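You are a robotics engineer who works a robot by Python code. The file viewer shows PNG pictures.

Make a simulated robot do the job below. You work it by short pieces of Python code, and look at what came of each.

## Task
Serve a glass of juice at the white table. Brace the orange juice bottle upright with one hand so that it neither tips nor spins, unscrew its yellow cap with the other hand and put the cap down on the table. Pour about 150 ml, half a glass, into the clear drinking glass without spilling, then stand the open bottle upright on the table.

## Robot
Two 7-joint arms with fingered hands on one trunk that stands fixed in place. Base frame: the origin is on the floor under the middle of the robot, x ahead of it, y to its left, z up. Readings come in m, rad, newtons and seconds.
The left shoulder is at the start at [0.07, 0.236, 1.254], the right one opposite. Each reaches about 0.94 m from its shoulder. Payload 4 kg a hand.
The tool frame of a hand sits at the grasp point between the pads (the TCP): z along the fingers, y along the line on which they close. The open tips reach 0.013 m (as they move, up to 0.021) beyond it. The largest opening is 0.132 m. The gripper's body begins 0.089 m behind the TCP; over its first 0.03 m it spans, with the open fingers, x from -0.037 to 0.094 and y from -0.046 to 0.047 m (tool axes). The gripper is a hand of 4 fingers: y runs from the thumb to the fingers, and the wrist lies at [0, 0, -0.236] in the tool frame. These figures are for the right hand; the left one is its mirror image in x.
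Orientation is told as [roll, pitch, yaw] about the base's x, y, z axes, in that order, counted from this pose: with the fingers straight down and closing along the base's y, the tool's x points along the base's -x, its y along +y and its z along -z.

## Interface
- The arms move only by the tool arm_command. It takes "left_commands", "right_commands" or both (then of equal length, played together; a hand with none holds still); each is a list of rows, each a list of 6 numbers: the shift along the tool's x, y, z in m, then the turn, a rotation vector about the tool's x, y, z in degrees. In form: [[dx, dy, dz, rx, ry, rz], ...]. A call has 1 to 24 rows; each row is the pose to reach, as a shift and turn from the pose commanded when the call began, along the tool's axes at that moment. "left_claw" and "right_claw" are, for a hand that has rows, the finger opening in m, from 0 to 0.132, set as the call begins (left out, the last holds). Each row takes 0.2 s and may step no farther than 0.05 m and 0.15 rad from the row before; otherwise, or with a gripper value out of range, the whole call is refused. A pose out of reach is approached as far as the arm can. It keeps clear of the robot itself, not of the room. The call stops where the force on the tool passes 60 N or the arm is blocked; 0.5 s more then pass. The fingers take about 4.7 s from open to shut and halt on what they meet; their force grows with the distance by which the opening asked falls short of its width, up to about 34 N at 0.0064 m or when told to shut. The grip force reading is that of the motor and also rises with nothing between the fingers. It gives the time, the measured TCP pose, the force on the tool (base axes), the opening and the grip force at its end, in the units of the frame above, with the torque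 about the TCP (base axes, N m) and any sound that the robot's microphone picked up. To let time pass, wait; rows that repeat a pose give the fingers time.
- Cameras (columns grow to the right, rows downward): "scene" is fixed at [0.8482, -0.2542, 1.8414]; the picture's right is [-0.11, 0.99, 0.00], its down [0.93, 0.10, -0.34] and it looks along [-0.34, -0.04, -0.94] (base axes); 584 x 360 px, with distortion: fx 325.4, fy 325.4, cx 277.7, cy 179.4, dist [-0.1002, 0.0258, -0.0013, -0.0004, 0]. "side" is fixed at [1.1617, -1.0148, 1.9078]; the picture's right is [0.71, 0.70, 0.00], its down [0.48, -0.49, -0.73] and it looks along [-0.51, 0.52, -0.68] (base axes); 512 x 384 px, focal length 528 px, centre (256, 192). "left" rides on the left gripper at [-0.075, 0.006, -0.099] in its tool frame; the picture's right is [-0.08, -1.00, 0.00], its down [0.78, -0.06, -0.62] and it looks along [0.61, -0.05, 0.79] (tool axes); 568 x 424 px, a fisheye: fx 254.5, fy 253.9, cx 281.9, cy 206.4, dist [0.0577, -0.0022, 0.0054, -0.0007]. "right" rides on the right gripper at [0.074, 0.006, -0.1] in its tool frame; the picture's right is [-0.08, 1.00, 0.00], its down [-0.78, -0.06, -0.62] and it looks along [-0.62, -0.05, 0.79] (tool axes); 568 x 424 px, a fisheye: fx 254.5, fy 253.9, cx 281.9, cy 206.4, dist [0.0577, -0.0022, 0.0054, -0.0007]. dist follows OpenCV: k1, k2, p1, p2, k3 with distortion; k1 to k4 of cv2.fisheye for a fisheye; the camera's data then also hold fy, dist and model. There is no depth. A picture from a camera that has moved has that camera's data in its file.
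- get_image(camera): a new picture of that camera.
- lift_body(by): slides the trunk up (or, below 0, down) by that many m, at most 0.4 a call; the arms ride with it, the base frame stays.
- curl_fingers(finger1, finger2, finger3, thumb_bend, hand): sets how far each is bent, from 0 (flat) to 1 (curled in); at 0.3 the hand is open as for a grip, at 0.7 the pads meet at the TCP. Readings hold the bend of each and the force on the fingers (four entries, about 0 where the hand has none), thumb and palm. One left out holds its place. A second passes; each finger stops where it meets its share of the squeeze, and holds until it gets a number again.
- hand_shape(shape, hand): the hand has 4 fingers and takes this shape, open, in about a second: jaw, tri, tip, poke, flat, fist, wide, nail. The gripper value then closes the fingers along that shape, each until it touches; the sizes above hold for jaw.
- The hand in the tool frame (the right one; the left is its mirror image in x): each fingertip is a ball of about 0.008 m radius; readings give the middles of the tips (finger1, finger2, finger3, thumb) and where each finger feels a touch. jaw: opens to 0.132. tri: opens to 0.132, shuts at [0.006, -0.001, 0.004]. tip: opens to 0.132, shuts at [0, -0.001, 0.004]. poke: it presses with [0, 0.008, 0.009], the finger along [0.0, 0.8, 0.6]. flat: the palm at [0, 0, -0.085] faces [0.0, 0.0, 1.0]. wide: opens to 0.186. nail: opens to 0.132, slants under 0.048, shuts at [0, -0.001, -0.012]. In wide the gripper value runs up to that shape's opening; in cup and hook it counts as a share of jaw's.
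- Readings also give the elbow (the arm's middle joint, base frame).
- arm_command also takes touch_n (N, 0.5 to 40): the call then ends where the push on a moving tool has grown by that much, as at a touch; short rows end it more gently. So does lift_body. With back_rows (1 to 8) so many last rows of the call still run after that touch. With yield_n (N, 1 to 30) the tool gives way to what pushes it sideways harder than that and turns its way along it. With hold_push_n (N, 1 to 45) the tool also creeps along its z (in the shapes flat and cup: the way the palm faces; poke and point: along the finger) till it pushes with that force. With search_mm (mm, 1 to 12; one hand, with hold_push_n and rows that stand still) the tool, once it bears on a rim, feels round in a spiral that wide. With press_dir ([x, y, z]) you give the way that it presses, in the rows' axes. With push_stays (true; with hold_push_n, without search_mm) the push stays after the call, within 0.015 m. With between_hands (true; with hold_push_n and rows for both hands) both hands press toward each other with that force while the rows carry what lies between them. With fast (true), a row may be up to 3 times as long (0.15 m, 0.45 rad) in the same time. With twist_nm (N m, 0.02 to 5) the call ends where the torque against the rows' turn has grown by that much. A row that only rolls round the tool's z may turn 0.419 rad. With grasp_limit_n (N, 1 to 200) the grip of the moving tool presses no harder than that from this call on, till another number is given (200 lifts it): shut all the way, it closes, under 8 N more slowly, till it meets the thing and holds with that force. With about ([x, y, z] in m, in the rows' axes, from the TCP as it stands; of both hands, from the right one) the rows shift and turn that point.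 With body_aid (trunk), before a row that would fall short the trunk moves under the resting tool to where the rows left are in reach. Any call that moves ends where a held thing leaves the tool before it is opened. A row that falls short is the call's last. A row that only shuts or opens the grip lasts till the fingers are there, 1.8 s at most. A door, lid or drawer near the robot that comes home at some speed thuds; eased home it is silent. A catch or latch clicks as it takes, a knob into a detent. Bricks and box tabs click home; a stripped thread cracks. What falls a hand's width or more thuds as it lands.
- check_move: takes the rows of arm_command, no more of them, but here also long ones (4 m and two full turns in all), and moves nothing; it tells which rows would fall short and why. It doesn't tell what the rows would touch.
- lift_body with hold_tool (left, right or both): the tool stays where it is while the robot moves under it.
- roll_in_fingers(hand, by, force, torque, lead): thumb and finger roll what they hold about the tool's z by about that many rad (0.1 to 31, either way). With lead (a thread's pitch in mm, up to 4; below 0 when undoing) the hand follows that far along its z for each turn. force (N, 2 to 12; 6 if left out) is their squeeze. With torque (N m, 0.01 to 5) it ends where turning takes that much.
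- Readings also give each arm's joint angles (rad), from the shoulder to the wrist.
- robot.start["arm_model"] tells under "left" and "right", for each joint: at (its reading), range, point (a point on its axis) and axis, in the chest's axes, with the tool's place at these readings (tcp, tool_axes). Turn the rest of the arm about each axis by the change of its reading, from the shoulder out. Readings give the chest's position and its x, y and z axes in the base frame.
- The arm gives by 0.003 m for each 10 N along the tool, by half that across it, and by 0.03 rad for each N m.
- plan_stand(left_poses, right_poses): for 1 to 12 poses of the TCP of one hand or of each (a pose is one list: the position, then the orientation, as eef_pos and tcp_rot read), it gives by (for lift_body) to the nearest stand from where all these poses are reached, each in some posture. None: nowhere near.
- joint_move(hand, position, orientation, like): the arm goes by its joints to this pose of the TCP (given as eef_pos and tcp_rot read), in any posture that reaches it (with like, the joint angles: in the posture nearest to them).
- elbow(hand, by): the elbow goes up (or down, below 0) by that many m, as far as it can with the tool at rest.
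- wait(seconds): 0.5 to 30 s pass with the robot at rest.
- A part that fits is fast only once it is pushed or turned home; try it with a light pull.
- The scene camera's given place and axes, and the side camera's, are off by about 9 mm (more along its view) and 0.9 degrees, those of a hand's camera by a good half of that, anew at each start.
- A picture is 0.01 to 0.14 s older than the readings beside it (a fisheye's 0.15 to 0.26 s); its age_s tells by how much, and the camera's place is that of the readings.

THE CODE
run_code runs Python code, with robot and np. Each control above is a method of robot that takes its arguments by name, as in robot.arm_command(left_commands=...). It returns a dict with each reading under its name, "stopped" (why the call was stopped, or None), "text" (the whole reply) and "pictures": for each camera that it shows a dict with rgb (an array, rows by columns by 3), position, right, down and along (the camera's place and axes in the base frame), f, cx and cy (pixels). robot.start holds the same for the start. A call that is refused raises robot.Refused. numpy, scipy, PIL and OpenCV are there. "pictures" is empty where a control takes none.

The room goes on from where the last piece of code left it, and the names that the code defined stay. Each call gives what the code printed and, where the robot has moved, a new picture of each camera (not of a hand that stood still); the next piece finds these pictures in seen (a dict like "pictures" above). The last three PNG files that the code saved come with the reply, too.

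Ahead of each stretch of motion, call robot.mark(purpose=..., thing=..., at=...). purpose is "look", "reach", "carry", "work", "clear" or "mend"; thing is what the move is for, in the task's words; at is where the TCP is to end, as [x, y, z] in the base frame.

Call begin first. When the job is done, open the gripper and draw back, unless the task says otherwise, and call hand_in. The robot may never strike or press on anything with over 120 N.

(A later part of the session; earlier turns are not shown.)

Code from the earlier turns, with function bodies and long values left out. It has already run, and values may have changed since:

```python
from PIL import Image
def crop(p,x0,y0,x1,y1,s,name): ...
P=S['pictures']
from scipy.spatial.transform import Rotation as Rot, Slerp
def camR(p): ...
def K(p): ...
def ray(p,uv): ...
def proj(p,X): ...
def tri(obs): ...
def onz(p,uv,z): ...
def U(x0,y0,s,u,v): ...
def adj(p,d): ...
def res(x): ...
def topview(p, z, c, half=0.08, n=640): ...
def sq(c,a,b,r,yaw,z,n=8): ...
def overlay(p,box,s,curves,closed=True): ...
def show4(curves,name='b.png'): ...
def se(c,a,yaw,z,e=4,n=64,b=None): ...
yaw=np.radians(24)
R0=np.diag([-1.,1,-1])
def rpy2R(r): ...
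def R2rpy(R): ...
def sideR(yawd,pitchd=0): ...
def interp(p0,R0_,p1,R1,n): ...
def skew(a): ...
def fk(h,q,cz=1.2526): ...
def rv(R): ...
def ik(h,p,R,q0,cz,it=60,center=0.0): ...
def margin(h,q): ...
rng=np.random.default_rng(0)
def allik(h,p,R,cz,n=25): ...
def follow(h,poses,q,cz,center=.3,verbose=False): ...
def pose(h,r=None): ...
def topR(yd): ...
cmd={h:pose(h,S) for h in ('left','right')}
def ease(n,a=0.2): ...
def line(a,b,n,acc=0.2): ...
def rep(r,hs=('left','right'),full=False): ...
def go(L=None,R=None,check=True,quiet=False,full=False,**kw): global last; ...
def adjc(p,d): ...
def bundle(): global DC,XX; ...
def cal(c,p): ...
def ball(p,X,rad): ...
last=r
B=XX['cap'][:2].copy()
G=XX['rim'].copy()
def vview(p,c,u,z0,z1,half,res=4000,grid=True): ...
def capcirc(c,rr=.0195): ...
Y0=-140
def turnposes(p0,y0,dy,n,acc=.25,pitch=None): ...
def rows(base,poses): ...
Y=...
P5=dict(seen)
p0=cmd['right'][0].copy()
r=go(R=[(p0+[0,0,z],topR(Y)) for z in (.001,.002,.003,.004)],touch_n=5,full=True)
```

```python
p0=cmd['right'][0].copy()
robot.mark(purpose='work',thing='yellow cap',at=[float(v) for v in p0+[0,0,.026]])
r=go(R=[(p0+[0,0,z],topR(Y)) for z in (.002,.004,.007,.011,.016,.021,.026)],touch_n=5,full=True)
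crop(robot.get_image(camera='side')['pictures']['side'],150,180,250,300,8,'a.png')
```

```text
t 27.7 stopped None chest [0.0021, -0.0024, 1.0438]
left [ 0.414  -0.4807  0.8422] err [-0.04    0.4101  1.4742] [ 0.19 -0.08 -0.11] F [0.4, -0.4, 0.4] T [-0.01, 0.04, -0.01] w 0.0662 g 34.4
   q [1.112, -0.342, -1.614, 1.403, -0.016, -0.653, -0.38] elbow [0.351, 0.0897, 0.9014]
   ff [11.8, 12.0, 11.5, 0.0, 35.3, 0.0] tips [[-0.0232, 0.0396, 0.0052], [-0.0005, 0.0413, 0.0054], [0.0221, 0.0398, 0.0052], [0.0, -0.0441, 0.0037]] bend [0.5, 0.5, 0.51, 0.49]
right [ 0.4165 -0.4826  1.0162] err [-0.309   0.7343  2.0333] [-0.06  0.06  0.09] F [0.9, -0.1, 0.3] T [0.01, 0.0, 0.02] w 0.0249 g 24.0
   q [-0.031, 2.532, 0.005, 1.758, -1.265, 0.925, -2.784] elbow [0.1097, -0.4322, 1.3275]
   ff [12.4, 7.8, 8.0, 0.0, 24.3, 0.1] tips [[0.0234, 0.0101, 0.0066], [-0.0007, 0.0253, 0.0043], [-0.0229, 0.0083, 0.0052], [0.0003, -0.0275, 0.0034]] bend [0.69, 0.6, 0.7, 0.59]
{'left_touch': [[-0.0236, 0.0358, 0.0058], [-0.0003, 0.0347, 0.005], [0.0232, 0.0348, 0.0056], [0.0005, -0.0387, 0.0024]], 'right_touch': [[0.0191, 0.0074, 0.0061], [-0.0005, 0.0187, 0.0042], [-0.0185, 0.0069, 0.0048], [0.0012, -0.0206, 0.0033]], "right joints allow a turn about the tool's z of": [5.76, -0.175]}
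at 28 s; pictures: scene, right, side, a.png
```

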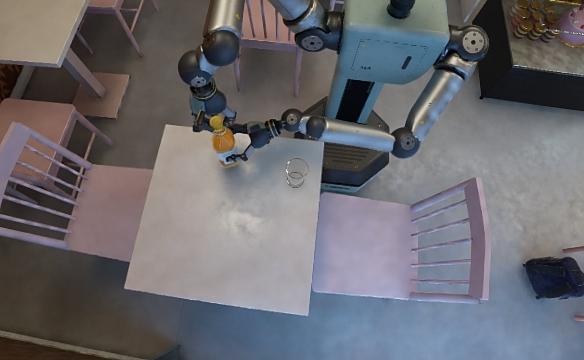

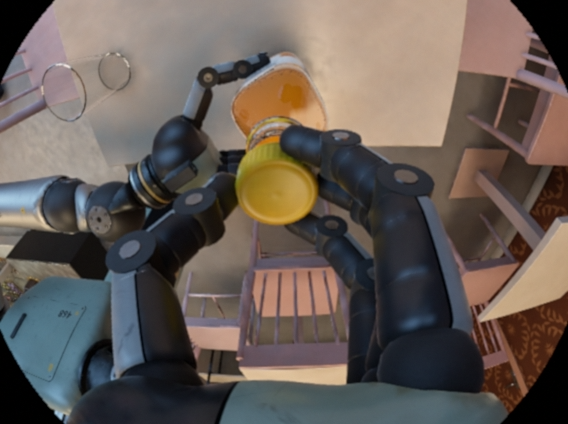

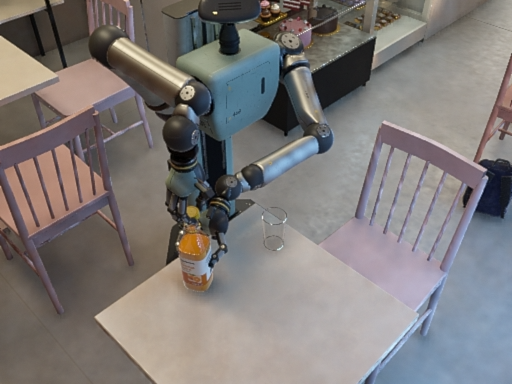

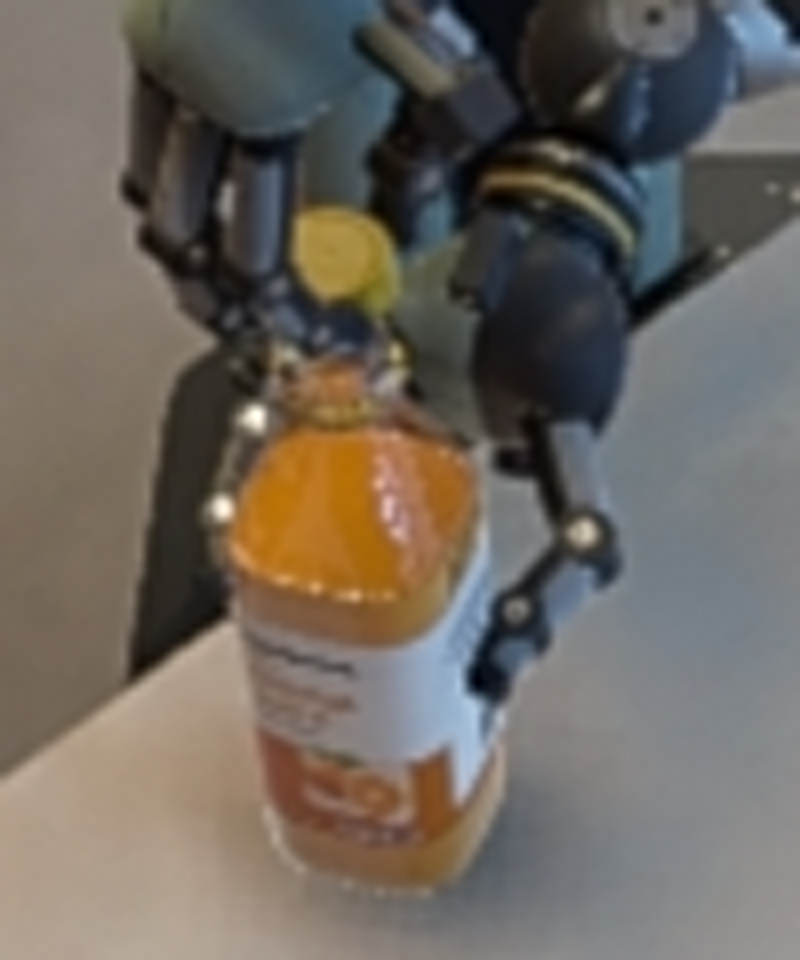

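```python
P6=dict(seen);r6=last
from math import comb
def bez(pts,Ra,Rb,n,acc=.25,rf=lambda t:t):
    pts=np.array(pts);k=len(pts)-1;tt=np.linspace(0,1,400)
    c=sum(comb(k,i)*((1-tt)**(k-i)*tt**i)[:,None]*pts[i] for i in range(k+1))
    s=np.r_[0,np.cumsum(np.linalg.norm(np.diff(c,axis=0),axis=1))];s/=s[-1]
    sl=Slerp([0,1],Rot.from_matrix([Ra,Rb]))
    return [(np.array([np.interp(t,s,c[:,j]) for j in range(3)]),sl(np.clip(rf(t),0,1)).as_matrix()) for t in ease(n,acc)]
CP=np.array([0.55,-0.62,0.762])
robot.mark(purpose='carry',thing='yellow cap',at=[float(v) for v in CP])
r=go(R=bez([cmd['right'][0],[0.52,-0.59,1.025],[0.55,-0.62,0.93],[0.55,-0.62,0.775]],cmd['right'][1],topR(103),15))
if r and not r['stopped']:
    p0,R_=cmd['right']
    r=go(R=[(p0-[0,0,z],R_) for z in np.arange(1,13)*.002],touch_n=2.5,full=True)
```

```text
t 31.0 stopped None chest [0.0034, -0.0037, 1.043]
left [ 0.414  -0.4807  0.8422] err [-0.04    0.4101  1.4742] [ 0.19 -0.08 -0.11] F [0.5, -1.3, 1.1] T [0.02, 0.03, 0.0] w 0.0662 g 34.1
   q [1.112, -0.34, -1.614, 1.407, -0.014, -0.654, -0.382] elbow [0.3501, 0.0905, 0.9036]
right [ 0.55   -0.6217  0.7767] err [ 0.  -1.7  1.7] [-0.04 -0.07  0.19] F [0.9, -0.3, -0.5] T [0.04, 0.0, 0.0] w 0.025 g 23.9
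   q [-0.958, 2.286, 0.342, 1.042, -1.087, 0.693, -1.682] elbow [0.2792, -0.4936, 1.1549]
{'left_touch': [[-0.0233, 0.0352, 0.0056], [-0.0002, 0.0349, 0.0046], [0.0233, 0.0349, 0.0042], [-0.0003, -0.0381, 0.0024]], 'right_touch': [[0.0186, 0.0073, 0.0056], [-0.0011, 0.0183, 0.0043], [-0.0174, 0.0061, 0.0053], [0.0014, -0.0208, 0.0033]], "right joints allow a turn about the tool's z of": [4.887, -1.92]}
t 33.1 stopped stopped in row 8 (right hand): the force on the tool changed by as much as was asked; the commanded pose now lies on the row's line, as far along as the tool got chest [0.0031, -0.0035, 1.043]
left [ 0.4139 -0.4807  0.8422] err [-0.14    0.4101  1.4742] [ 0.26 -0.11  0.05] F [0.9, -1.8, 0.2] T [0.02, 0.04, -0.02] w 0.0661 g 34.1
   q [1.112, -0.342, -1.614, 1.405, -0.014, -0.654, -0.382] elbow [0.3501, 0.0905, 0.9036]
   ff [11.4, 11.6, 12.8, 0.1, 35.7, 0.0] tips [[-0.0232, 0.0396, 0.0052], [-0.0005, 0.0413, 0.0054], [0.0221, 0.0398, 0.0052], [0.0, -0.0441, 0.0037]] bend [0.5, 0.5, 0.51, 0.49]
right [ 0.5509 -0.6207  0.7635] err [0. 0. 0.] [0. 0. 0.] F [-1.8, 0.6, 1.1] T [-0.03, 0.04, -0.03] w 0.0249 g 27.2
   q [-0.979, 2.279, 0.347, 1.051, -1.065, 0.679, -1.667] elbow [0.2827, -0.4933, 1.1505]
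   ff [14.8, 9.1, 8.9, 0.1, 27.0, 0.0] tips [[0.023, 0.0093, 0.0052], [0.0, 0.0236, 0.0043], [-0.0229, 0.0083, 0.0052], [0.0003, -0.0275, 0.0034]] bend [0.69, 0.6, 0.7, 0.59]
{'left_touch': [[-0.0236, 0.0352, 0.0047], [0.0001, 0.0353, 0.0048], [0.0225, 0.0352, 0.0053], [0.0001, -0.0382, 0.0025]], 'right_touch': [[0.0193, 0.0073, 0.0055], [-0.0009, 0.019, 0.0031], [-0.0176, 0.0063, 0.0056], [0.0008, -0.0215, 0.0034]], "right joints allow a turn about the tool's z of": [4.887, -1.92], 'stopped in row 8 (right hand)': "the force on the tool changed by as much as was asked; the commanded pose now lies on the row's line, as far along as the tool got"}
at 33 s; pictures: scene, right, side
```

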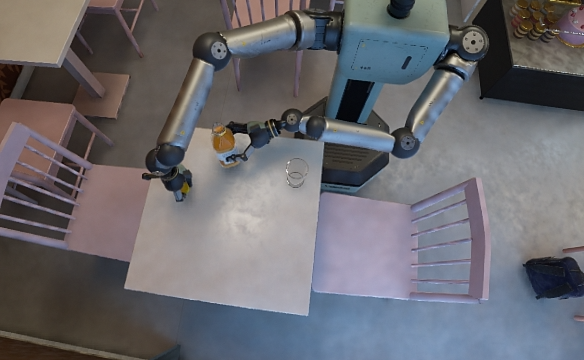

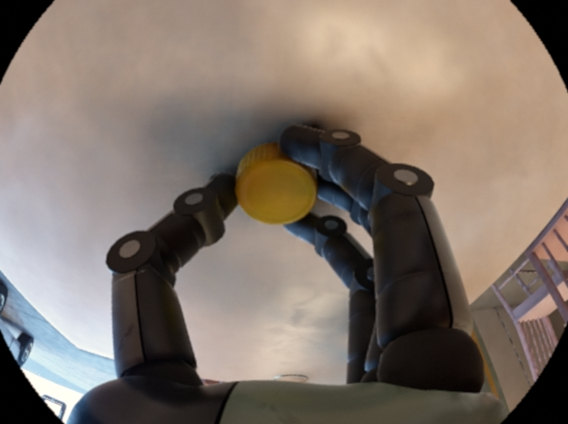

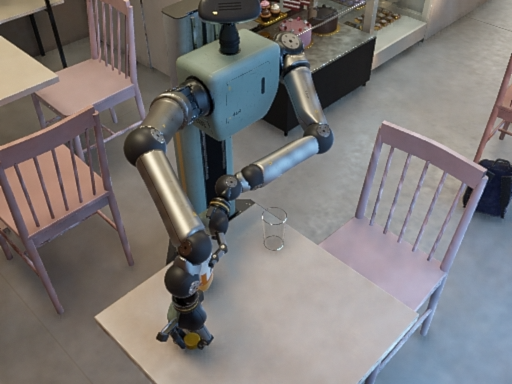

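```python
ZT=0.7495
def restpose(p,tilt):
    d=G[:2]-p[:2];a=np.degrees(np.arctan2(d[1],d[0]))
    return np.array(p),Rot.from_euler('yz',[-tilt,a],degrees=True).as_matrix()@R0
def segd(a,b,p):
    t=np.clip((p-a)@(b-a)/((b-a)@(b-a)),0,1);return np.linalg.norm(a+t*(b-a)-p)
for pp,tl in (([0.59,-0.53,0.88],25),([0.6,-0.55,0.87],28),([0.6,-0.5,0.87],25)):
    rp=restpose(np.array(pp),tl)
    for cen in (0,.3):
        q,e,mg=follow('right',interp(*cmd['right'],*rp,6),np.array(last['right_joint angles']),1.043,center=cen)
        pts=fk('right',q,1.043)[2]
        print(pp,q.round(2),round(e,3),pts[3],pts[4],pts[5],[round(segd(pts[i],pts[i+1],np.r_[B,1.02]),3) for i in (2,3,4)], proj(cal('side',P['side']),pts[4:6]).ravel())
    cam=rp[0]+rp[1]@[.074,.006,-.1];print('cam',cam,np.linalg.norm(cam[:2]-G[:2]),rp[1]@[-.62,-.05,.79])
```

```text
[0.59, -0.53, 0.88] [-1.03  2.54 -0.06  0.72 -0.24  1.65 -1.15] 0.0 [ 0.331  -0.434   1.1624] [ 0.5728 -0.5723  1.1186] [ 0.6281 -0.6223  1.0942] [np.float64(0.173), np.float64(0.125), np.float64(0.206)] [202.4714 236.0198 202.8176 272.3907]
[0.59, -0.53, 0.88] [-1.02  2.5  -0.07  0.74  0.11  1.64 -0.83] 0.0 [ 0.322  -0.4459  1.1615] [ 0.5584 -0.5919  1.1134] [ 0.6281 -0.6223  1.0942] [np.float64(0.174), np.float64(0.124), np.float64(0.202)] [190.7339 239.1786 202.8176 272.3952]
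cam [ 0.6262 -0.6333  0.9394] 0.42478066450201846 [-0.2961  0.8469 -0.454 ]
[0.6, -0.55, 0.87] [-1.13  2.45  0.03  0.58  0.21  1.73 -0.75] 0.043 [ 0.3251 -0.4578  1.1284] [ 0.556  -0.6163  1.096 ] [ 0.6285 -0.6438  1.0841] [np.float64(0.143), np.float64(0.102), np.float64(0.208)] [181.5286 250.6903 195.0555 281.9655]
[0.6, -0.55, 0.87] [-1.13  2.45  0.02  0.58  0.16  1.73 -0.81] 0.042 [ 0.3267 -0.4556  1.1292] [ 0.5585 -0.613   1.0975] [ 0.6293 -0.644   1.0841] [np.float64(0.143), np.float64(0.102), np.float64(0.208)] [183.5014 249.991  195.2427 282.2552]
cam [ 0.6379 -0.6559  0.9236] 0.45004215280402005 [-0.3088  0.8663 -0.4065]
[0.6, -0.5, 0.87] [-1.03  2.53 -0.05  0.77  0.23  1.62 -0.75] 0.012 [ 0.3301 -0.4357  1.1615] [ 0.5709 -0.5706  1.1035] [ 0.6445 -0.5894  1.0842] [np.float64(0.172), np.float64(0.118), np.float64(0.197)] [202.9765 240.0857 221.0284 270.7908]
[0.6, -0.5, 0.87] [-1.04  2.53 -0.05  0.76  0.29  1.62 -0.69] 0.012 [ 0.3297 -0.4376  1.1592] [ 0.5696 -0.5742  1.1018] [ 0.6445 -0.5894  1.0842] [np.float64(0.17), np.float64(0.117), np.float64(0.197)] [201.3136 241.2508 221.0282 270.79  ]
cam [ 0.6435 -0.6005  0.9294] 0.4016145914772638 [-0.3553  0.8238 -0.454 ]
at 33 s; pictures: none, as the robot has not moved
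```

```python
rp=restpose(np.array([0.575,-0.555,0.895]),16)
robot.mark(purpose='clear',thing='yellow cap',at=[float(v) for v in rp[0]])
p0,R_=cmd['right']
path=bez([p0,p0+[0,0,.07],rp[0]-[.01,.03,.02],rp[0]],R_,rp[1],8,.3,rf=lambda t:(t-.15)/.85)
print(robot.check_move(right_commands=rows(cmd['right'],path))['text'])
r=go(R=[cmd['right']],right_claw=0.066,full=True)
if r['right_grip_width']>0.058:
    r=go(R=path,right_claw=0.1,full=True)
```

```text
every row is in reach
right fingertips at the last pose, as now bent (base frame): [[0.572, -0.577, 0.885], [0.551, -0.561, 0.893], [0.559, -0.535, 0.898], [0.599, -0.546, 0.894]]
t 35.6 stopped None chest [0.0032, -0.0036, 1.043]
left [ 0.4139 -0.4807  0.8422] err [-0.14    0.4101  1.4742] [ 0.26 -0.11  0.05] F [0.8, -0.1, 0.1] T [0.02, 0.0, 0.0] w 0.0661 g 34.2
   q [1.112, -0.34, -1.614, 1.405, -0.014, -0.656, -0.382] elbow [0.3501, 0.0905, 0.9036]
   ff [11.4, 11.6, 12.8, 0.0, 35.6, 0.0] tips [[-0.0232, 0.0396, 0.0052], [-0.0005, 0.0413, 0.0054], [0.0221, 0.0398, 0.0052], [0.0, -0.0441, 0.0037]] bend [0.5, 0.5, 0.51, 0.49]
right [ 0.5509 -0.6208  0.7634] err [ 0.  -0.1 -0.1] [-0.01  0.06  0.11] F [-1.2, -0.6, 1.9] T [-0.08, 0.05, -0.01] w 0.0666 g 0.1
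   q [-0.979, 2.279, 0.347, 1.049, -1.065, 0.679, -1.667] elbow [0.2827, -0.4933, 1.1505]
   ff [1.1, 0.0, 0.0, 0.0, 0.0, 0.1] tips [[0.0235, 0.0418, 0.0051], [0.0003, 0.0419, 0.0048], [-0.0232, 0.0409, 0.0044], [-0.0005, -0.0428, 0.0026]] bend [0.5, 0.5, 0.5, 0.5]
{'left_mean force': [0.37, -0.78, 0.29], 'left_touch': [[-0.0226, 0.0353, 0.0038], [-0.0003, 0.0354, 0.005], [0.0236, 0.0343, 0.0058], [-0.0005, -0.0373, 0.0029]], 'right_mean force': [-0.06, 0.02, 0.76], 'right_touch': [[0.0226, 0.0433, 0.0139], None, None, None], "right joints allow a turn about the tool's z of": [4.887, -1.92]}
t 37.9 stopped None chest [0.0033, -0.0036, 1.0429]
left [ 0.4139 -0.4808  0.8422] err [-0.14    0.3101  1.4742] [ 0.26 -0.11  0.05] F [-0.5, -0.7, 0.3] T [0.04, 0.06, 0.02] w 0.0661 g 34.1
   q [1.112, -0.342, -1.614, 1.405, -0.014, -0.656, -0.382] elbow [0.3501, 0.0905, 0.9036]
   ff [11.5, 11.6, 12.7, 0.0, 35.6, 0.1] tips [[-0.0232, 0.0396, 0.0052], [-0.0005, 0.0413, 0.0054], [0.0221, 0.0398, 0.0052], [0.0, -0.0441, 0.0037]] bend [0.5, 0.5, 0.51, 0.49]
right [ 0.5761 -0.5565  0.8962] err [ 1.1 -1.5  1.2] [ 0.13  0.1  -0.36] F [-0.3, 0.0, 0.1] T [-0.01, 0.0, 0.03] w 0.0969 g 0.1
   q [-0.799, 2.567, -0.312, 0.995, 0.171, 1.429, -0.764] elbow [0.2967, -0.4316, 1.2223]
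   ff [0.0, 0.0, 0.0, 0.0, 0.0, 0.1] tips [[0.0218, 0.0579, 0.005], [0.0007, 0.0582, 0.0053], [-0.0232, 0.0575, 0.0045], [-0.0005, -0.0591, 0.004]] bend [0.4, 0.4, 0.4, 0.41]
{'left_touch': [[-0.0229, 0.0354, 0.0051], [0.0001, 0.0344, 0.0053], [0.023, 0.0361, 0.0046], [-0.0006, -0.0375, 0.0029]], "right joints allow a turn about the tool's z of": [4.189, -3.316]}
at 38 s; pictures: scene, right, side
```

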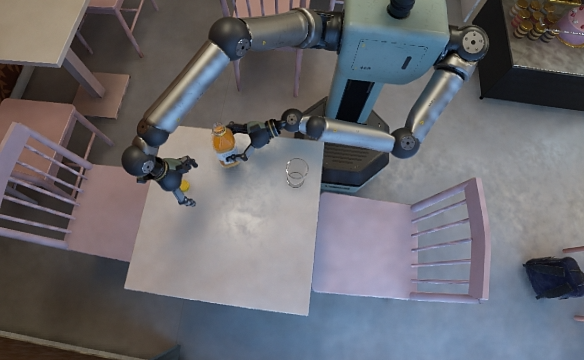

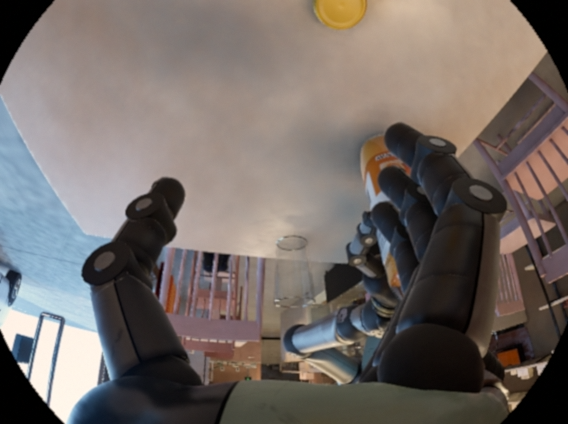

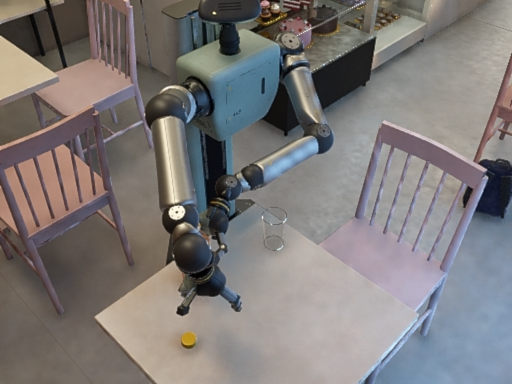

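```python
P7=dict(seen);r7=last
def gl(G): return [se(G,.035,0,G[2],2),se(G,.0287,0,0.7518,2)]
ims=[overlay(cal('right',P5['right']),(15,40,135,140),6,gl(G)),overlay(cal('right',P6['right']),(25,35,145,135),6,gl(G))]
Image.fromarray(np.hstack(ims)).save('a.png')
Image.fromarray(np.hstack([overlay(cal('right',P7['right']),(260,225,330,325),9,gl(G)),overlay(cal('right',P7['right']),(260,225,330,325),9,[])])).save('b.png')
# bottle interior model (height above bottom)
def bottle_vox(wall=.001,rn=.0155,H=.234):
    g=np.arange(-.038,.038,.001)+.0005;z=np.arange(.002,H,.001)+.0005
    xx,yy,zz=np.meshgrid(g,g,z,indexing='ij')
    a=np.interp(zz,[0,.008,.148,.158,.205,.21,H],[.032-wall,.037-wall,.037-wall,.036-wall,rn+.001,rn,rn]);e=np.interp(zz,[0,.155,.205],[4.,4.,2])
    m=(np.abs(xx/a)**e+np.abs(yy/a)**e)<1
    return xx[m],zz[m],rn,H
vx,vz,rn,H=bottle_vox()
V0=(vz<0.1525).sum()/1000;print('V0',V0,'total',len(vz)/1000)
def cap_at(t):
    t=np.radians(t);return ((vz*np.cos(t)-vx*np.sin(t))<(H*np.cos(t)-rn*np.sin(t))).sum()/1000
for t in (50,55,60,62,64,66,68,70,72,74,76,78,80,82): print(t,cap_at(t),V0-cap_at(t))
```

```text
V0 718.172 total 882.876
50 868.186 -150.014
55 861.748 -143.57600000000002
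60 845.548 -127.37599999999998
62 835.756 -117.58399999999995
64 823.988 -105.81600000000003
66 809.782 -91.61000000000001
68 792.576 -74.404
70 771.688 -53.51599999999996
72 745.504 -27.331999999999994
74 712.462 5.710000000000036
76 670.168 48.00400000000002
78 612.666 105.50599999999997
80 547.806 170.36599999999999
82 481.482 236.69
at 38 s; pictures: a.png, b.png
```

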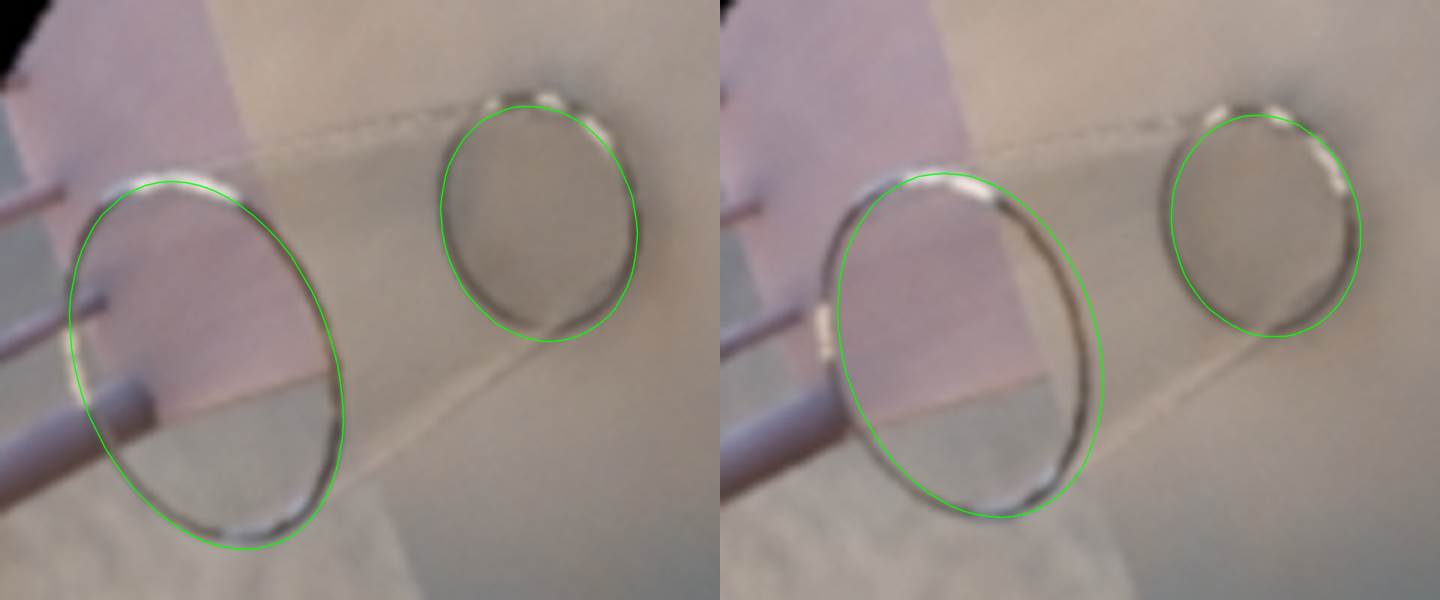

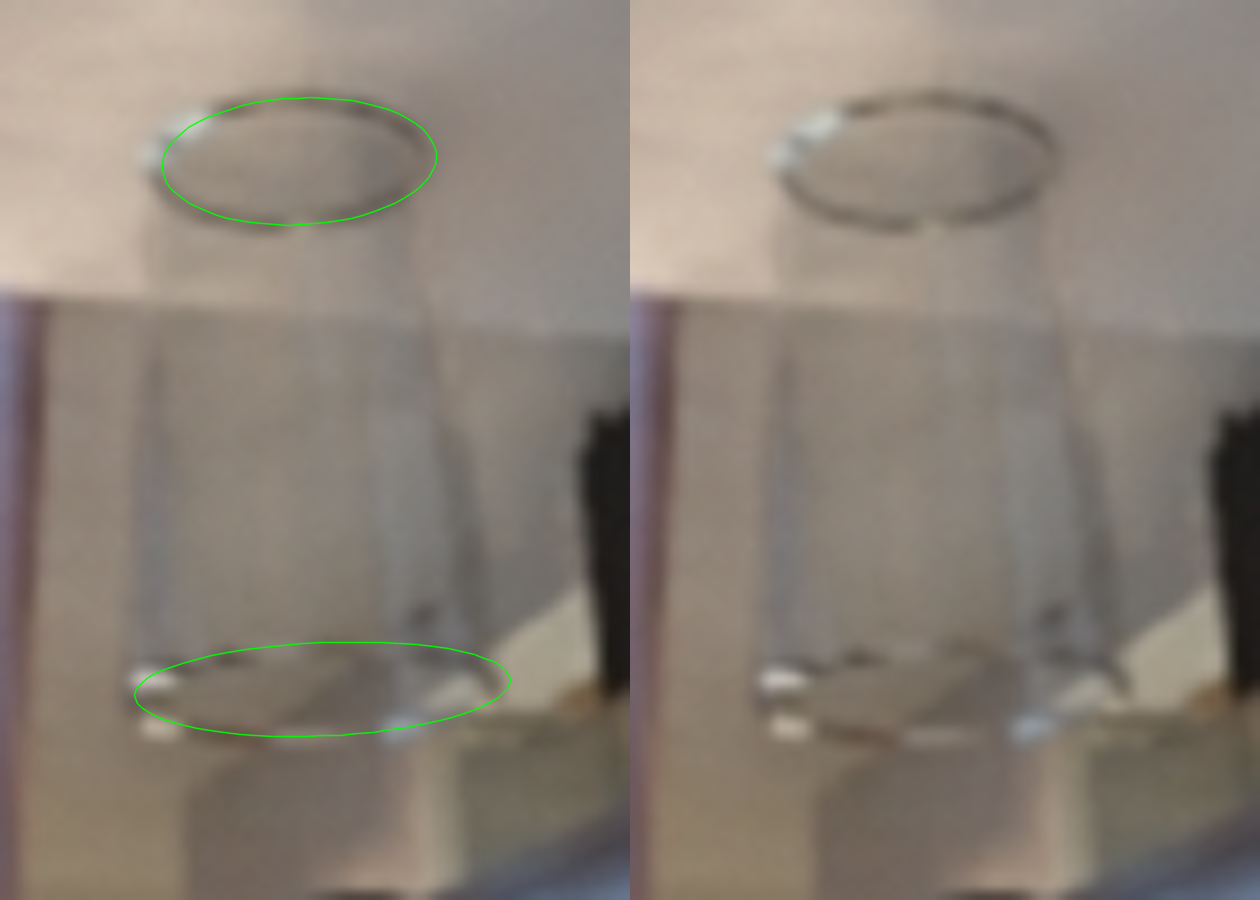

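```python
G=np.array([0.471,-0.238,0.8645])
HB=0.2345
Rb0=Rot.from_euler('z',yaw).as_matrix()   # bottle x = pour direction
pT,RT=cmd['left'];home=(pT.copy(),RT.copy())
Bc=np.array([0.4158,-0.4832,ZT])
R_bt=Rb0.T@RT;p_bt=Rb0.T@(pT-Bc)         # tool in bottle frame
LIP=np.array([0.0165,0,HB])
def bottle_of(pose_):
    Rb=pose_[1]@R_bt.T;return pose_[0]-Rb@p_bt,Rb
prof=[(0,.032,4),(.008,.037,4),(.08,.037,4),(.148,.037,4),(.158,.036,4),(.18,.028,3),(.205,.018,2),(.211,.018,2),(.212,.0215,2),(.219,.021,2),(.22,.019,2),(HB,.018,2)]
prof=np.array(prof)
SURF=np.vstack([se([0,0],np.interp(z,prof[:,0],prof[:,1]),0,z,np.interp(z,prof[:,0],prof[:,2]),48) for z in np.linspace(0,HB,120)])
def clear(pose_):
    b,Rb=bottle_of(pose_);W=SURF@Rb.T+b
    rr=np.hypot(W[:,0]-G[0],W[:,1]-G[1]);zc=np.clip(W[:,2],ZT,G[2]);rg_=np.interp(zc,[ZT,G[2]],[.03,.036])
    return np.hypot(rr-rg_,W[:,2]-zc).min(),W[:,2].min()-ZT
dP=Rb0[:,0]
def pourpose(th,off,hz,side=0):
    Rb=Rb0@Rot.from_euler('y',th,degrees=True).as_matrix()
    lip=G+dP*off+Rb0[:,1]*side+[0,0,hz];b=lip-Rb@LIP
    return b+Rb@p_bt,Rb@R_bt
for th in (40,50,55,60,65,70,75,80,85):
    print(th,[(hz,np.round(clear(pourpose(th,-.012,hz))[0],4)) for hz in (.015,.02,.025,.03,.04,.05)],pourpose(th,-.012,.025)[0],round(clear(pourpose(th,-.012,.025))[1],3))
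ch=np.array([0.442,0.344,0.873])
q=np.array(last['left_joint angles'])
for th in (55,80):
    pp=pourpose(th,-.012,.025);best=[]
    for cen in (0,.3):
        q2,e,mg=follow('left',interp(*home,*pp,10),q,1.043,center=cen);el=fk('left',q2,1.043)[2][3];print(th,q2.round(2),el,np.linalg.norm(el-ch))
    for i in range(60):
        q3,e=ik('left',*pp,q2+rng.normal(0,.5,7),1.043)
        if e<2e-3: el=fk('left',q3,1.043)[2][3];best.append((np.linalg.norm(el-ch),*el))
    print(np.array(min(best)))
```

```text
40 [(0.015, np.float64(0.0)), (0.02, np.float64(0.0002)), (0.025, np.float64(0.0001)), (0.03, np.float64(0.0)), (0.04, np.float64(0.0001)), (0.05, np.float64(0.0025))] [ 0.3628 -0.2833  0.7908] -0.05
50 [(0.015, np.float64(0.0001)), (0.02, np.float64(0.0)), (0.025, np.float64(0.0007)), (0.03, np.float64(0.0027)), (0.04, np.float64(0.0073)), (0.05, np.float64(0.0121))] [ 0.3486 -0.2896  0.8106] -0.023
55 [(0.015, np.float64(0.0001)), (0.02, np.float64(0.0005)), (0.025, np.float64(0.0032)), (0.03, np.float64(0.0059)), (0.04, np.float64(0.0114)), (0.05, np.float64(0.0169))] [ 0.3427 -0.2922  0.8215] -0.007
60 [(0.015, np.float64(0.0005)), (0.02, np.float64(0.0031)), (0.025, np.float64(0.0062)), (0.03, np.float64(0.0093)), (0.04, np.float64(0.0155)), (0.05, np.float64(0.0216))] [ 0.3377 -0.2945  0.8328] 0.009
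65 [(0.015, np.float64(0.002)), (0.02, np.float64(0.0058)), (0.025, np.float64(0.0092)), (0.03, np.float64(0.0126)), (0.04, np.float64(0.0195)), (0.05, np.float64(0.0263))] [ 0.3337 -0.2963  0.8446] 0.026
70 [(0.015, np.float64(0.0044)), (0.02, np.float64(0.0085)), (0.025, np.float64(0.0122)), (0.03, np.float64(0.0159)), (0.04, np.float64(0.0234)), (0.05, np.float64(0.0308))] [ 0.3306 -0.2976  0.8567] 0.043
75 [(0.015, np.float64(0.0063)), (0.02, np.float64(0.0106)), (0.025, np.float64(0.0152)), (0.03, np.float64(0.0192)), (0.04, np.float64(0.0272)), (0.05, np.float64(0.0352))] [ 0.3285 -0.2986  0.8691] 0.062
80 [(0.015, np.float64(0.0073)), (0.02, np.float64(0.0119)), (0.025, np.float64(0.0167)), (0.03, np.float64(0.0217)), (0.04, np.float64(0.0309)), (0.05, np.float64(0.0394))] [ 0.3273 -0.2991  0.8816] 0.081
85 [(0.015, np.float64(0.0087)), (0.02, np.float64(0.0135)), (0.025, np.float64(0.0184)), (0.03, np.float64(0.0234)), (0.04, np.float64(0.0333)), (0.05, np.float64(0.0433))] [ 0.3272 -0.2991  0.8942] 0.1
55 [ 0.71  0.24 -1.42  2.06 -0.08 -0.49  0.17] [0.2971 0.2893 0.7841] 0.17855502884263266
55 [ 0.73  0.25 -1.45  2.06 -0.06 -0.49  0.19] [0.3035 0.2904 0.7901] 0.17012446304983303
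[0.09   0.3816 0.2804 0.8931]
80 [ 0.55  0.16 -1.22  2.11 -0.26 -0.5   0.53] [0.2617 0.2627 0.7532] 0.23125652293432053
80 [ 0.74  0.21 -1.39  2.12 -0.09 -0.48  0.63] [0.3069 0.2781 0.7909] 0.17122923829810915
[0.0919 0.3846 0.277  0.8986]
at 38 s; pictures: none, as the robot has not moved
```

```python
pp56=pourpose(56,-.012,.052)
robot.mark(purpose='carry',thing='orange juice bottle',at=[float(v) for v in pp56[0]])
up=(home[0]+[-0.004,0.009,0.03],home[1])
r=go(L=bez([home[0],home[0]+[0,0,.02],up[0]],home[1],home[1],5,.4),full=True)
```

```text
t 39.3 stopped None chest [0.0044, -0.0028, 1.0427]
left [ 0.411  -0.4716  0.8706] err [ 0.96    0.5101 -0.1258] [ 0.32 -0.09  0.05] F [0.1, -0.3, -8.4] T [0.03, 0.04, -0.04] w 0.066 g 34.4
   q [1.133, -0.319, -1.548, 1.485, -0.089, -0.712, -0.363] elbow [0.3607, 0.0978, 0.9098]
   ff [11.6, 11.5, 12.6, 0.0, 35.7, 0.1] tips [[-0.0232, 0.0396, 0.0052], [-0.0005, 0.0413, 0.0054], [0.0221, 0.0398, 0.0052], [0.0, -0.0441, 0.0037]] bend [0.5, 0.5, 0.51, 0.49]
right [ 0.5759 -0.5554  0.8964] err [ 0.9 -0.4  1.4] [ 0.27 -0.14 -0.39] F [1.0, 0.7, 0.4] T [0.0, 0.0, -0.01] w 0.0969 g 0.2
   q [-0.796, 2.566, -0.311, 0.997, 0.168, 1.428, -0.768] elbow [0.2945, -0.4315, 1.2223]
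   ff [0.0, 0.0, 0.0, 0.0, 0.0, 0.0] tips [[0.0218, 0.0579, 0.005], [0.0007, 0.0582, 0.0053], [-0.0232, 0.0575, 0.0045], [-0.0005, -0.0591, 0.004]] bend [0.4, 0.4, 0.4, 0.41]
{'left_touch': [[-0.0228, 0.0346, 0.0049], [0.0002, 0.035, 0.0052], [0.0225, 0.035, 0.0051], [0.0005, -0.0389, 0.0033]], "left joints allow a turn about the tool's z of": [3.316, -0.349]}
at 39 s; pictures: scene, left, side
```

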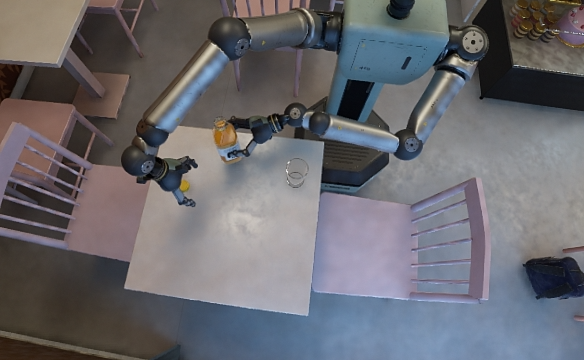

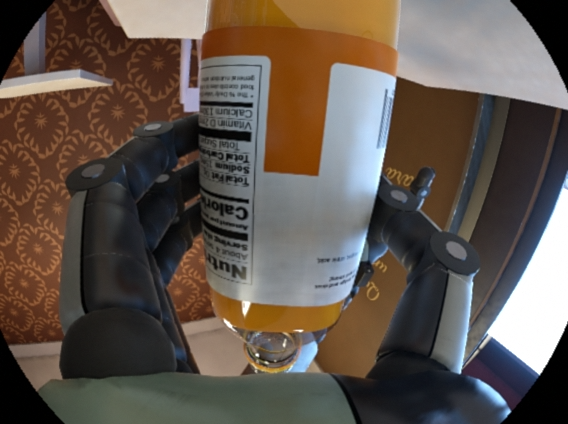

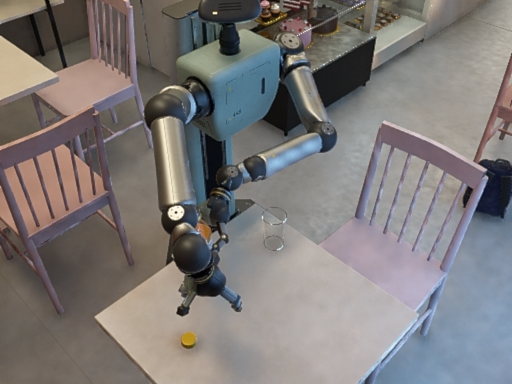

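```python
P8=dict(seen)
ppA=pourpose(52,-.012,.06)
path=bez([cmd['left'][0],(cmd['left'][0]+ppA[0])/2+[0,0,.015],ppA[0]],cmd['left'][1],ppA[1],22,.3,rf=lambda t:t**1.3)
cl=np.array([clear(p) for p in path]);print(cl.min(0))
if cl.min()>0.012:
    r=go(L=path,full=True)
    pr=robot.get_image(camera='right')['pictures']['right']
def bcurves(pose_):
    b,Rb=bottle_of(pose_)
    return [se([0,0],a,0,z,e)@Rb.T+b for z,a,e in ((HB,.018,2),(.217,.0205,2),(.132,.037,4),(.03,.037,4))]
def views(name='a.png',ov=True,extra=[]):
    pr=robot.get_image(camera='right')['pictures']['right'];ps=robot.get_image(camera='side')['pictures']['side'];pc_=robot.get_image(camera='scene')['pictures']['scene']
    cs=(bcurves(pose('left'))+gl(G) if ov else [])+extra
    a=overlay(cal('right',pr),(260,225,360,365),6,cs)[::-1,::-1]
    b=overlay(cal('side',ps),(230,170,300,254),10,cs);c=overlay(cal('scene',pc_),(265,120,315,190),12,cs)
    Image.fromarray(np.hstack([a,b,c])).save(name)
    return pr,ps,pc_
V=views()
```

```text
[0.0193 0.0176]
t 44.0 stopped None chest [0.0039, -0.0021, 1.0437]
left [ 0.3481 -0.2896  0.851 ] err [1.9774 1.1255 1.1091] [ 0.3  -0.24  0.16] F [-0.1, -0.5, -8.5] T [0.02, 0.0, -0.04] w 0.0659 g 34.0
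   q [0.714, 0.227, -1.342, 2.117, -0.187, -0.576, 0.178] elbow [0.3007, 0.2858, 0.7876]
   ff [10.4, 10.0, 10.7, 0.0, 38.3, 0.0] tips [[-0.0236, 0.0389, 0.0051], [0.0005, 0.0394, 0.0044], [0.0237, 0.0381, 0.0055], [-0.0001, -0.0463, 0.0032]] bend [0.51, 0.51, 0.52, 0.49]
right [ 0.5756 -0.5552  0.8964] err [ 0.6 -0.2  1.4] [ 0.16 -0.18 -0.38] F [-1.1, 0.9, 0.3] T [0.01, -0.03, 0.01] w 0.0969 g 0.0
   q [-0.799, 2.564, -0.307, 0.991, 0.168, 1.429, -0.768] elbow [0.2946, -0.4321, 1.2196]
   ff [0.0, 0.0, 0.0, 0.0, 0.1, 0.0] tips [[0.0218, 0.0579, 0.005], [0.0007, 0.0582, 0.0053], [-0.0232, 0.0575, 0.0045], [-0.0005, -0.0591, 0.004]] bend [0.4, 0.4, 0.4, 0.41]
{'left_touch': [[-0.0229, 0.0334, 0.0052], [0.0002, 0.0338, 0.0048], [0.023, 0.0322, 0.0045], [0.0, -0.0406, 0.0031]], "left joints allow a turn about the tool's z of": [4.014, -3.142]}
at 44 s; pictures: scene, left, side, a.png
```

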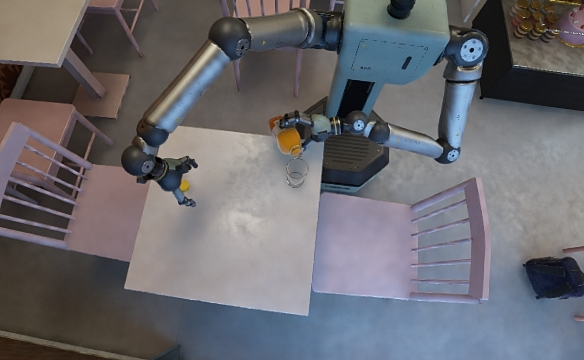

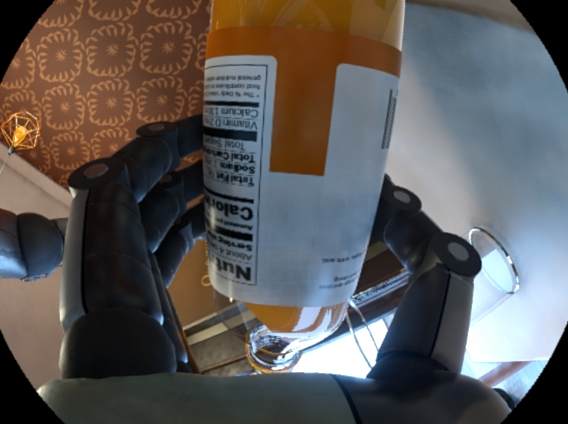

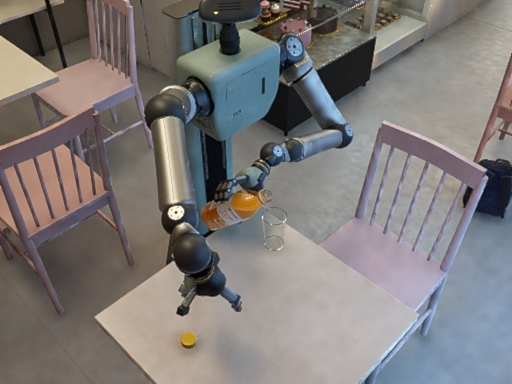

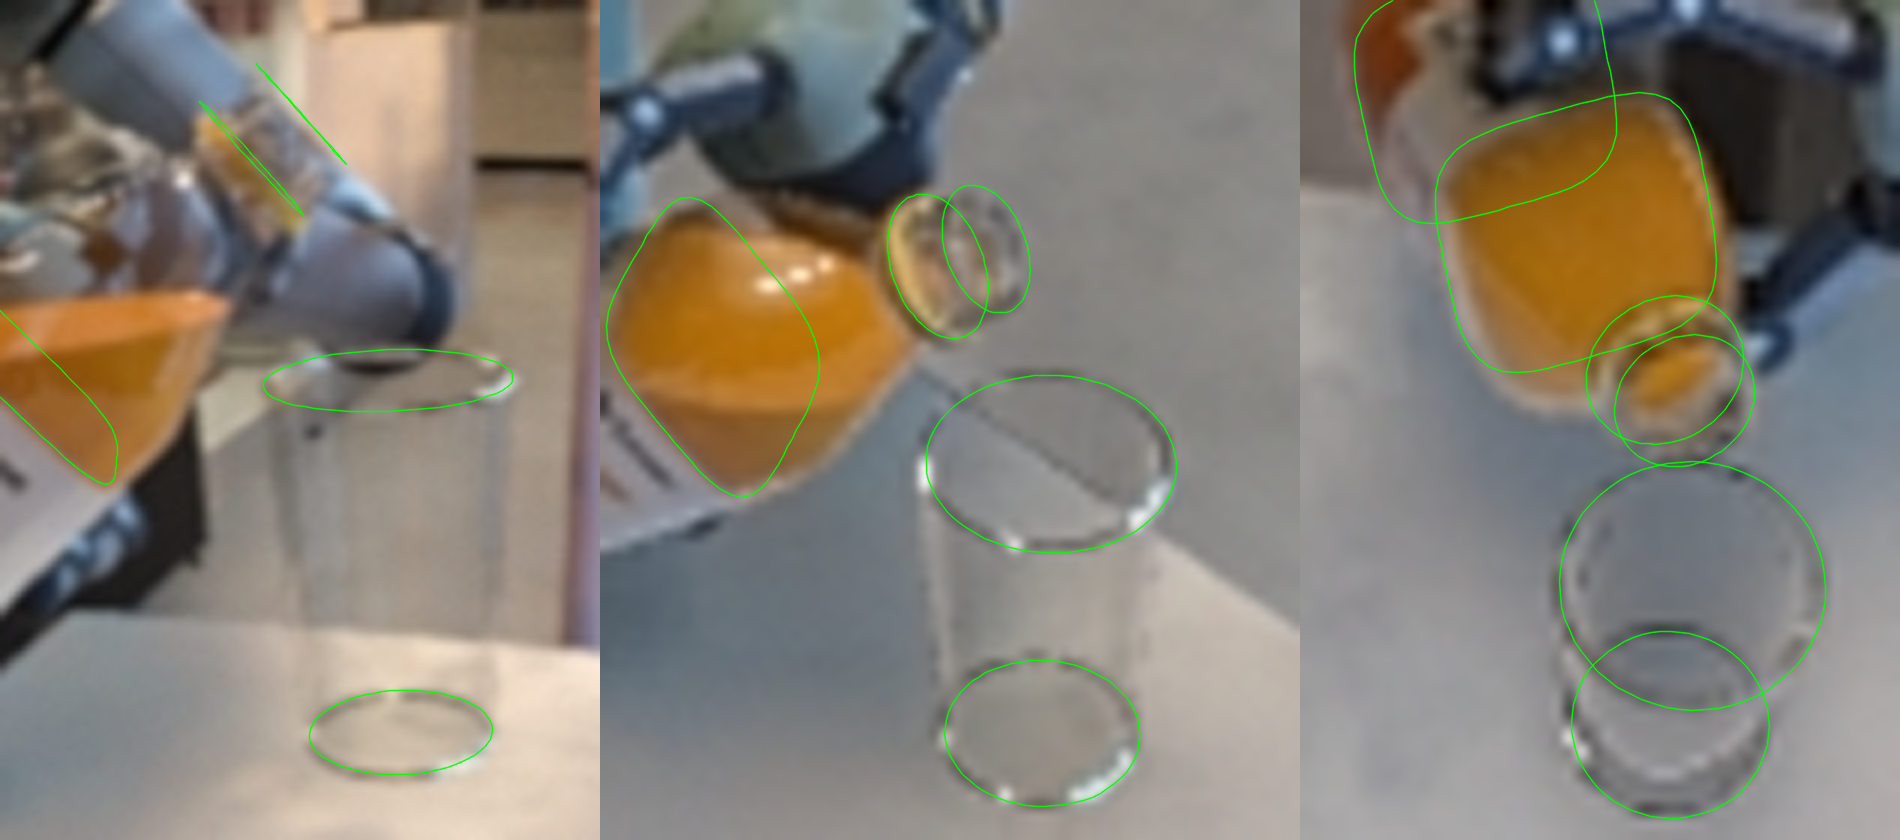

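```python
PS=[52,-.012,.06]
def tilt_path(th,off,hz,n,acc=.3):
    a=np.array(PS);b=np.array([th,off,hz])
    return [pourpose(*(a+(b-a)*t)) for t in ease(n,acc)]
def tilt(th,off,hz,n,hold=0):
    global PS
    path=tilt_path(th,off,hz,n);cl=min(clear(p)[0] for p in path)
    assert cl>0.008,cl
    r=go(L=path+[path[-1]]*hold,quiet=True)
    if r:
        PS=[th,off,hz];rep(r,('left',))
        b,Rb=bottle_of(pose('left'));print('tilt',np.degrees(np.arccos(Rb[2,2])),'lip-G',b+Rb@LIP-G,'clear',cl)
    return r
robot.mark(purpose='work',thing='pour juice into the drinking glass',at=[float(v) for v in pourpose(79,-.012,.026)[0]])
r=tilt(68,-.011,.032,10,hold=3)
V=views()
```

```text
t 46.7 stopped None chest [0.0039, -0.0021, 1.0441]
left [ 0.3331 -0.2966  0.8602] err [0.4795 0.137  1.3704] [ 0.45 -0.34  0.06] F [0.3, -0.3, -8.7] T [0.03, -0.02, 0.02] w 0.0658 g 33.8
   q [0.646, 0.209, -1.316, 2.114, -0.183, -0.518, 0.375] elbow [0.287, 0.2802, 0.7746]
{'left_mean force': [0.06, 0.35, -9.3], 'left_touch': [[-0.0235, 0.0321, 0.0043], [0.0, 0.0327, 0.0047], [0.0234, 0.0322, 0.0045], [-0.0001, -0.0409, 0.0031]], 'right_mean force': [0.07, -0.22, 0.16], "left joints allow a turn about the tool's z of": [4.189, -2.967]}
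tilt 67.51065692937016 lip-G [-0.0099 -0.0045  0.0345] clear 0.015364991605151706
at 47 s; pictures: scene, left, side, a.png
```

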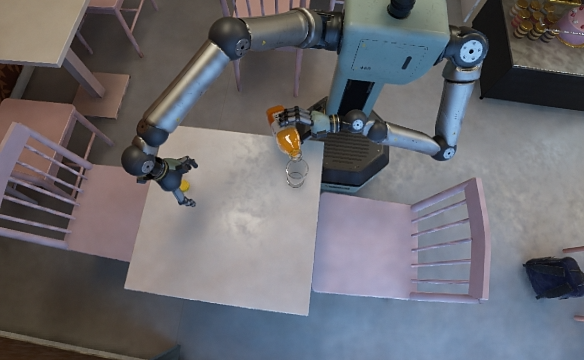

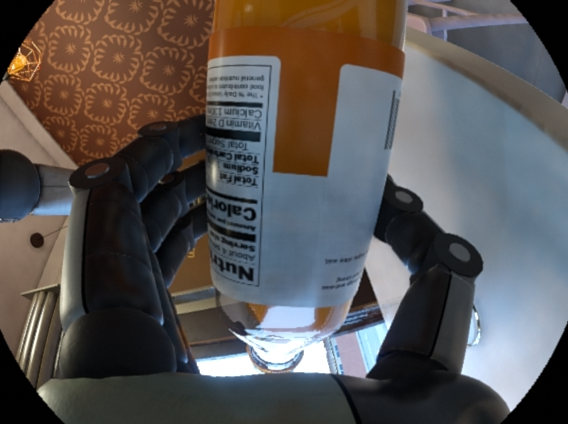

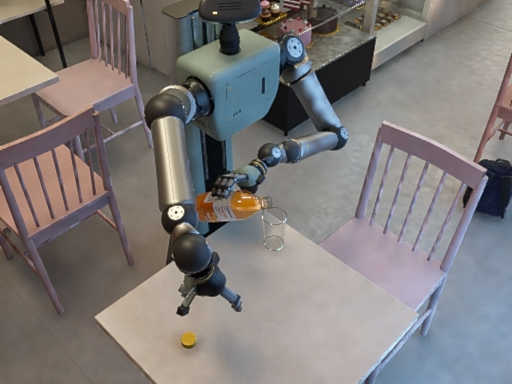

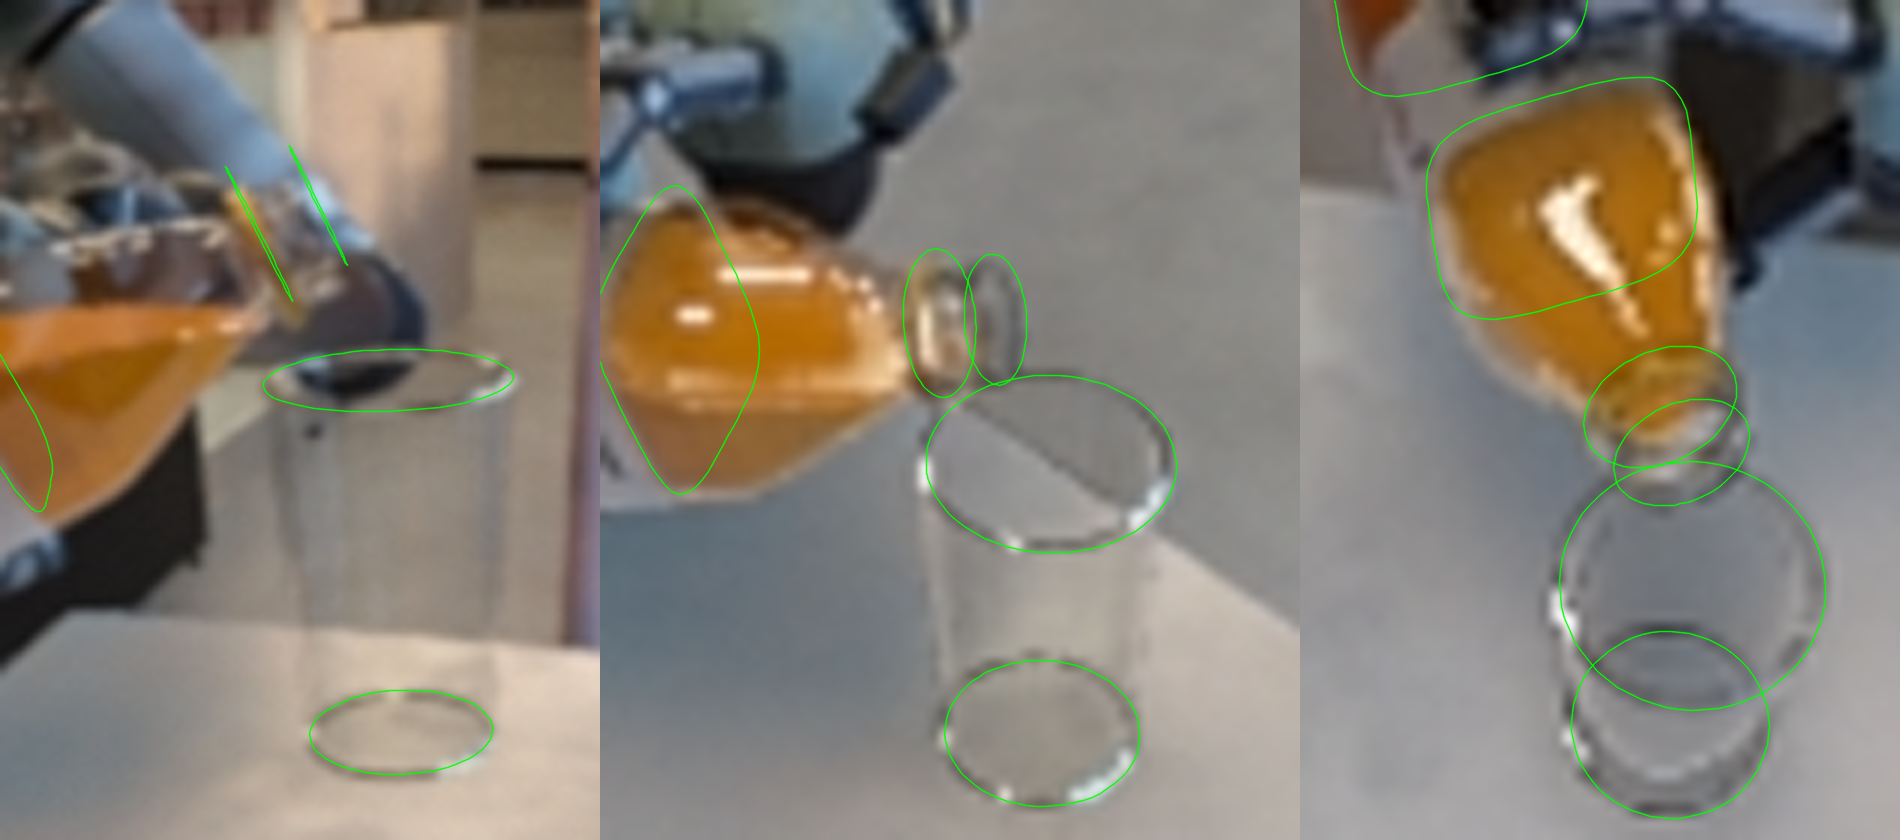

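```python
V0imgs=V
w=robot.wait(seconds=1.5);W0=w['left_mean force'];print(W0)
r=tilt(76.5,-.009,.028,12,hold=3)
V=views(ov=False)
```

```text
[0.21, -0.04, -9.37]
t 51.4 stopped None chest [0.0038, -0.0021, 1.0441]
left [ 0.3311 -0.297   0.8772] err [0.3411 0.5659 1.3658] [ 0.41 -0.48  0.12] F [0.9, 0.4, -9.1] T [0.03, -0.02, 0.04] w 0.0656 g 34.4
   q [0.623, 0.195, -1.278, 2.126, -0.206, -0.504, 0.51] elbow [0.2794, 0.2734, 0.7651]
{'left_mean force': [0.28, -0.13, -8.42], 'left_touch': [[-0.0231, 0.0321, 0.0046], [0.0008, 0.0319, 0.0054], [0.0233, 0.0314, 0.0043], [-0.0002, -0.0413, 0.0033]], 'right_mean force': [-0.25, -0.18, 0.08], "left joints allow a turn about the tool's z of": [4.363, -2.793]}
tilt 75.89232581384887 lip-G [-0.0081 -0.0029  0.0309] clear 0.015394204871549307
at 52 s; pictures: scene, left, side, a.png
```

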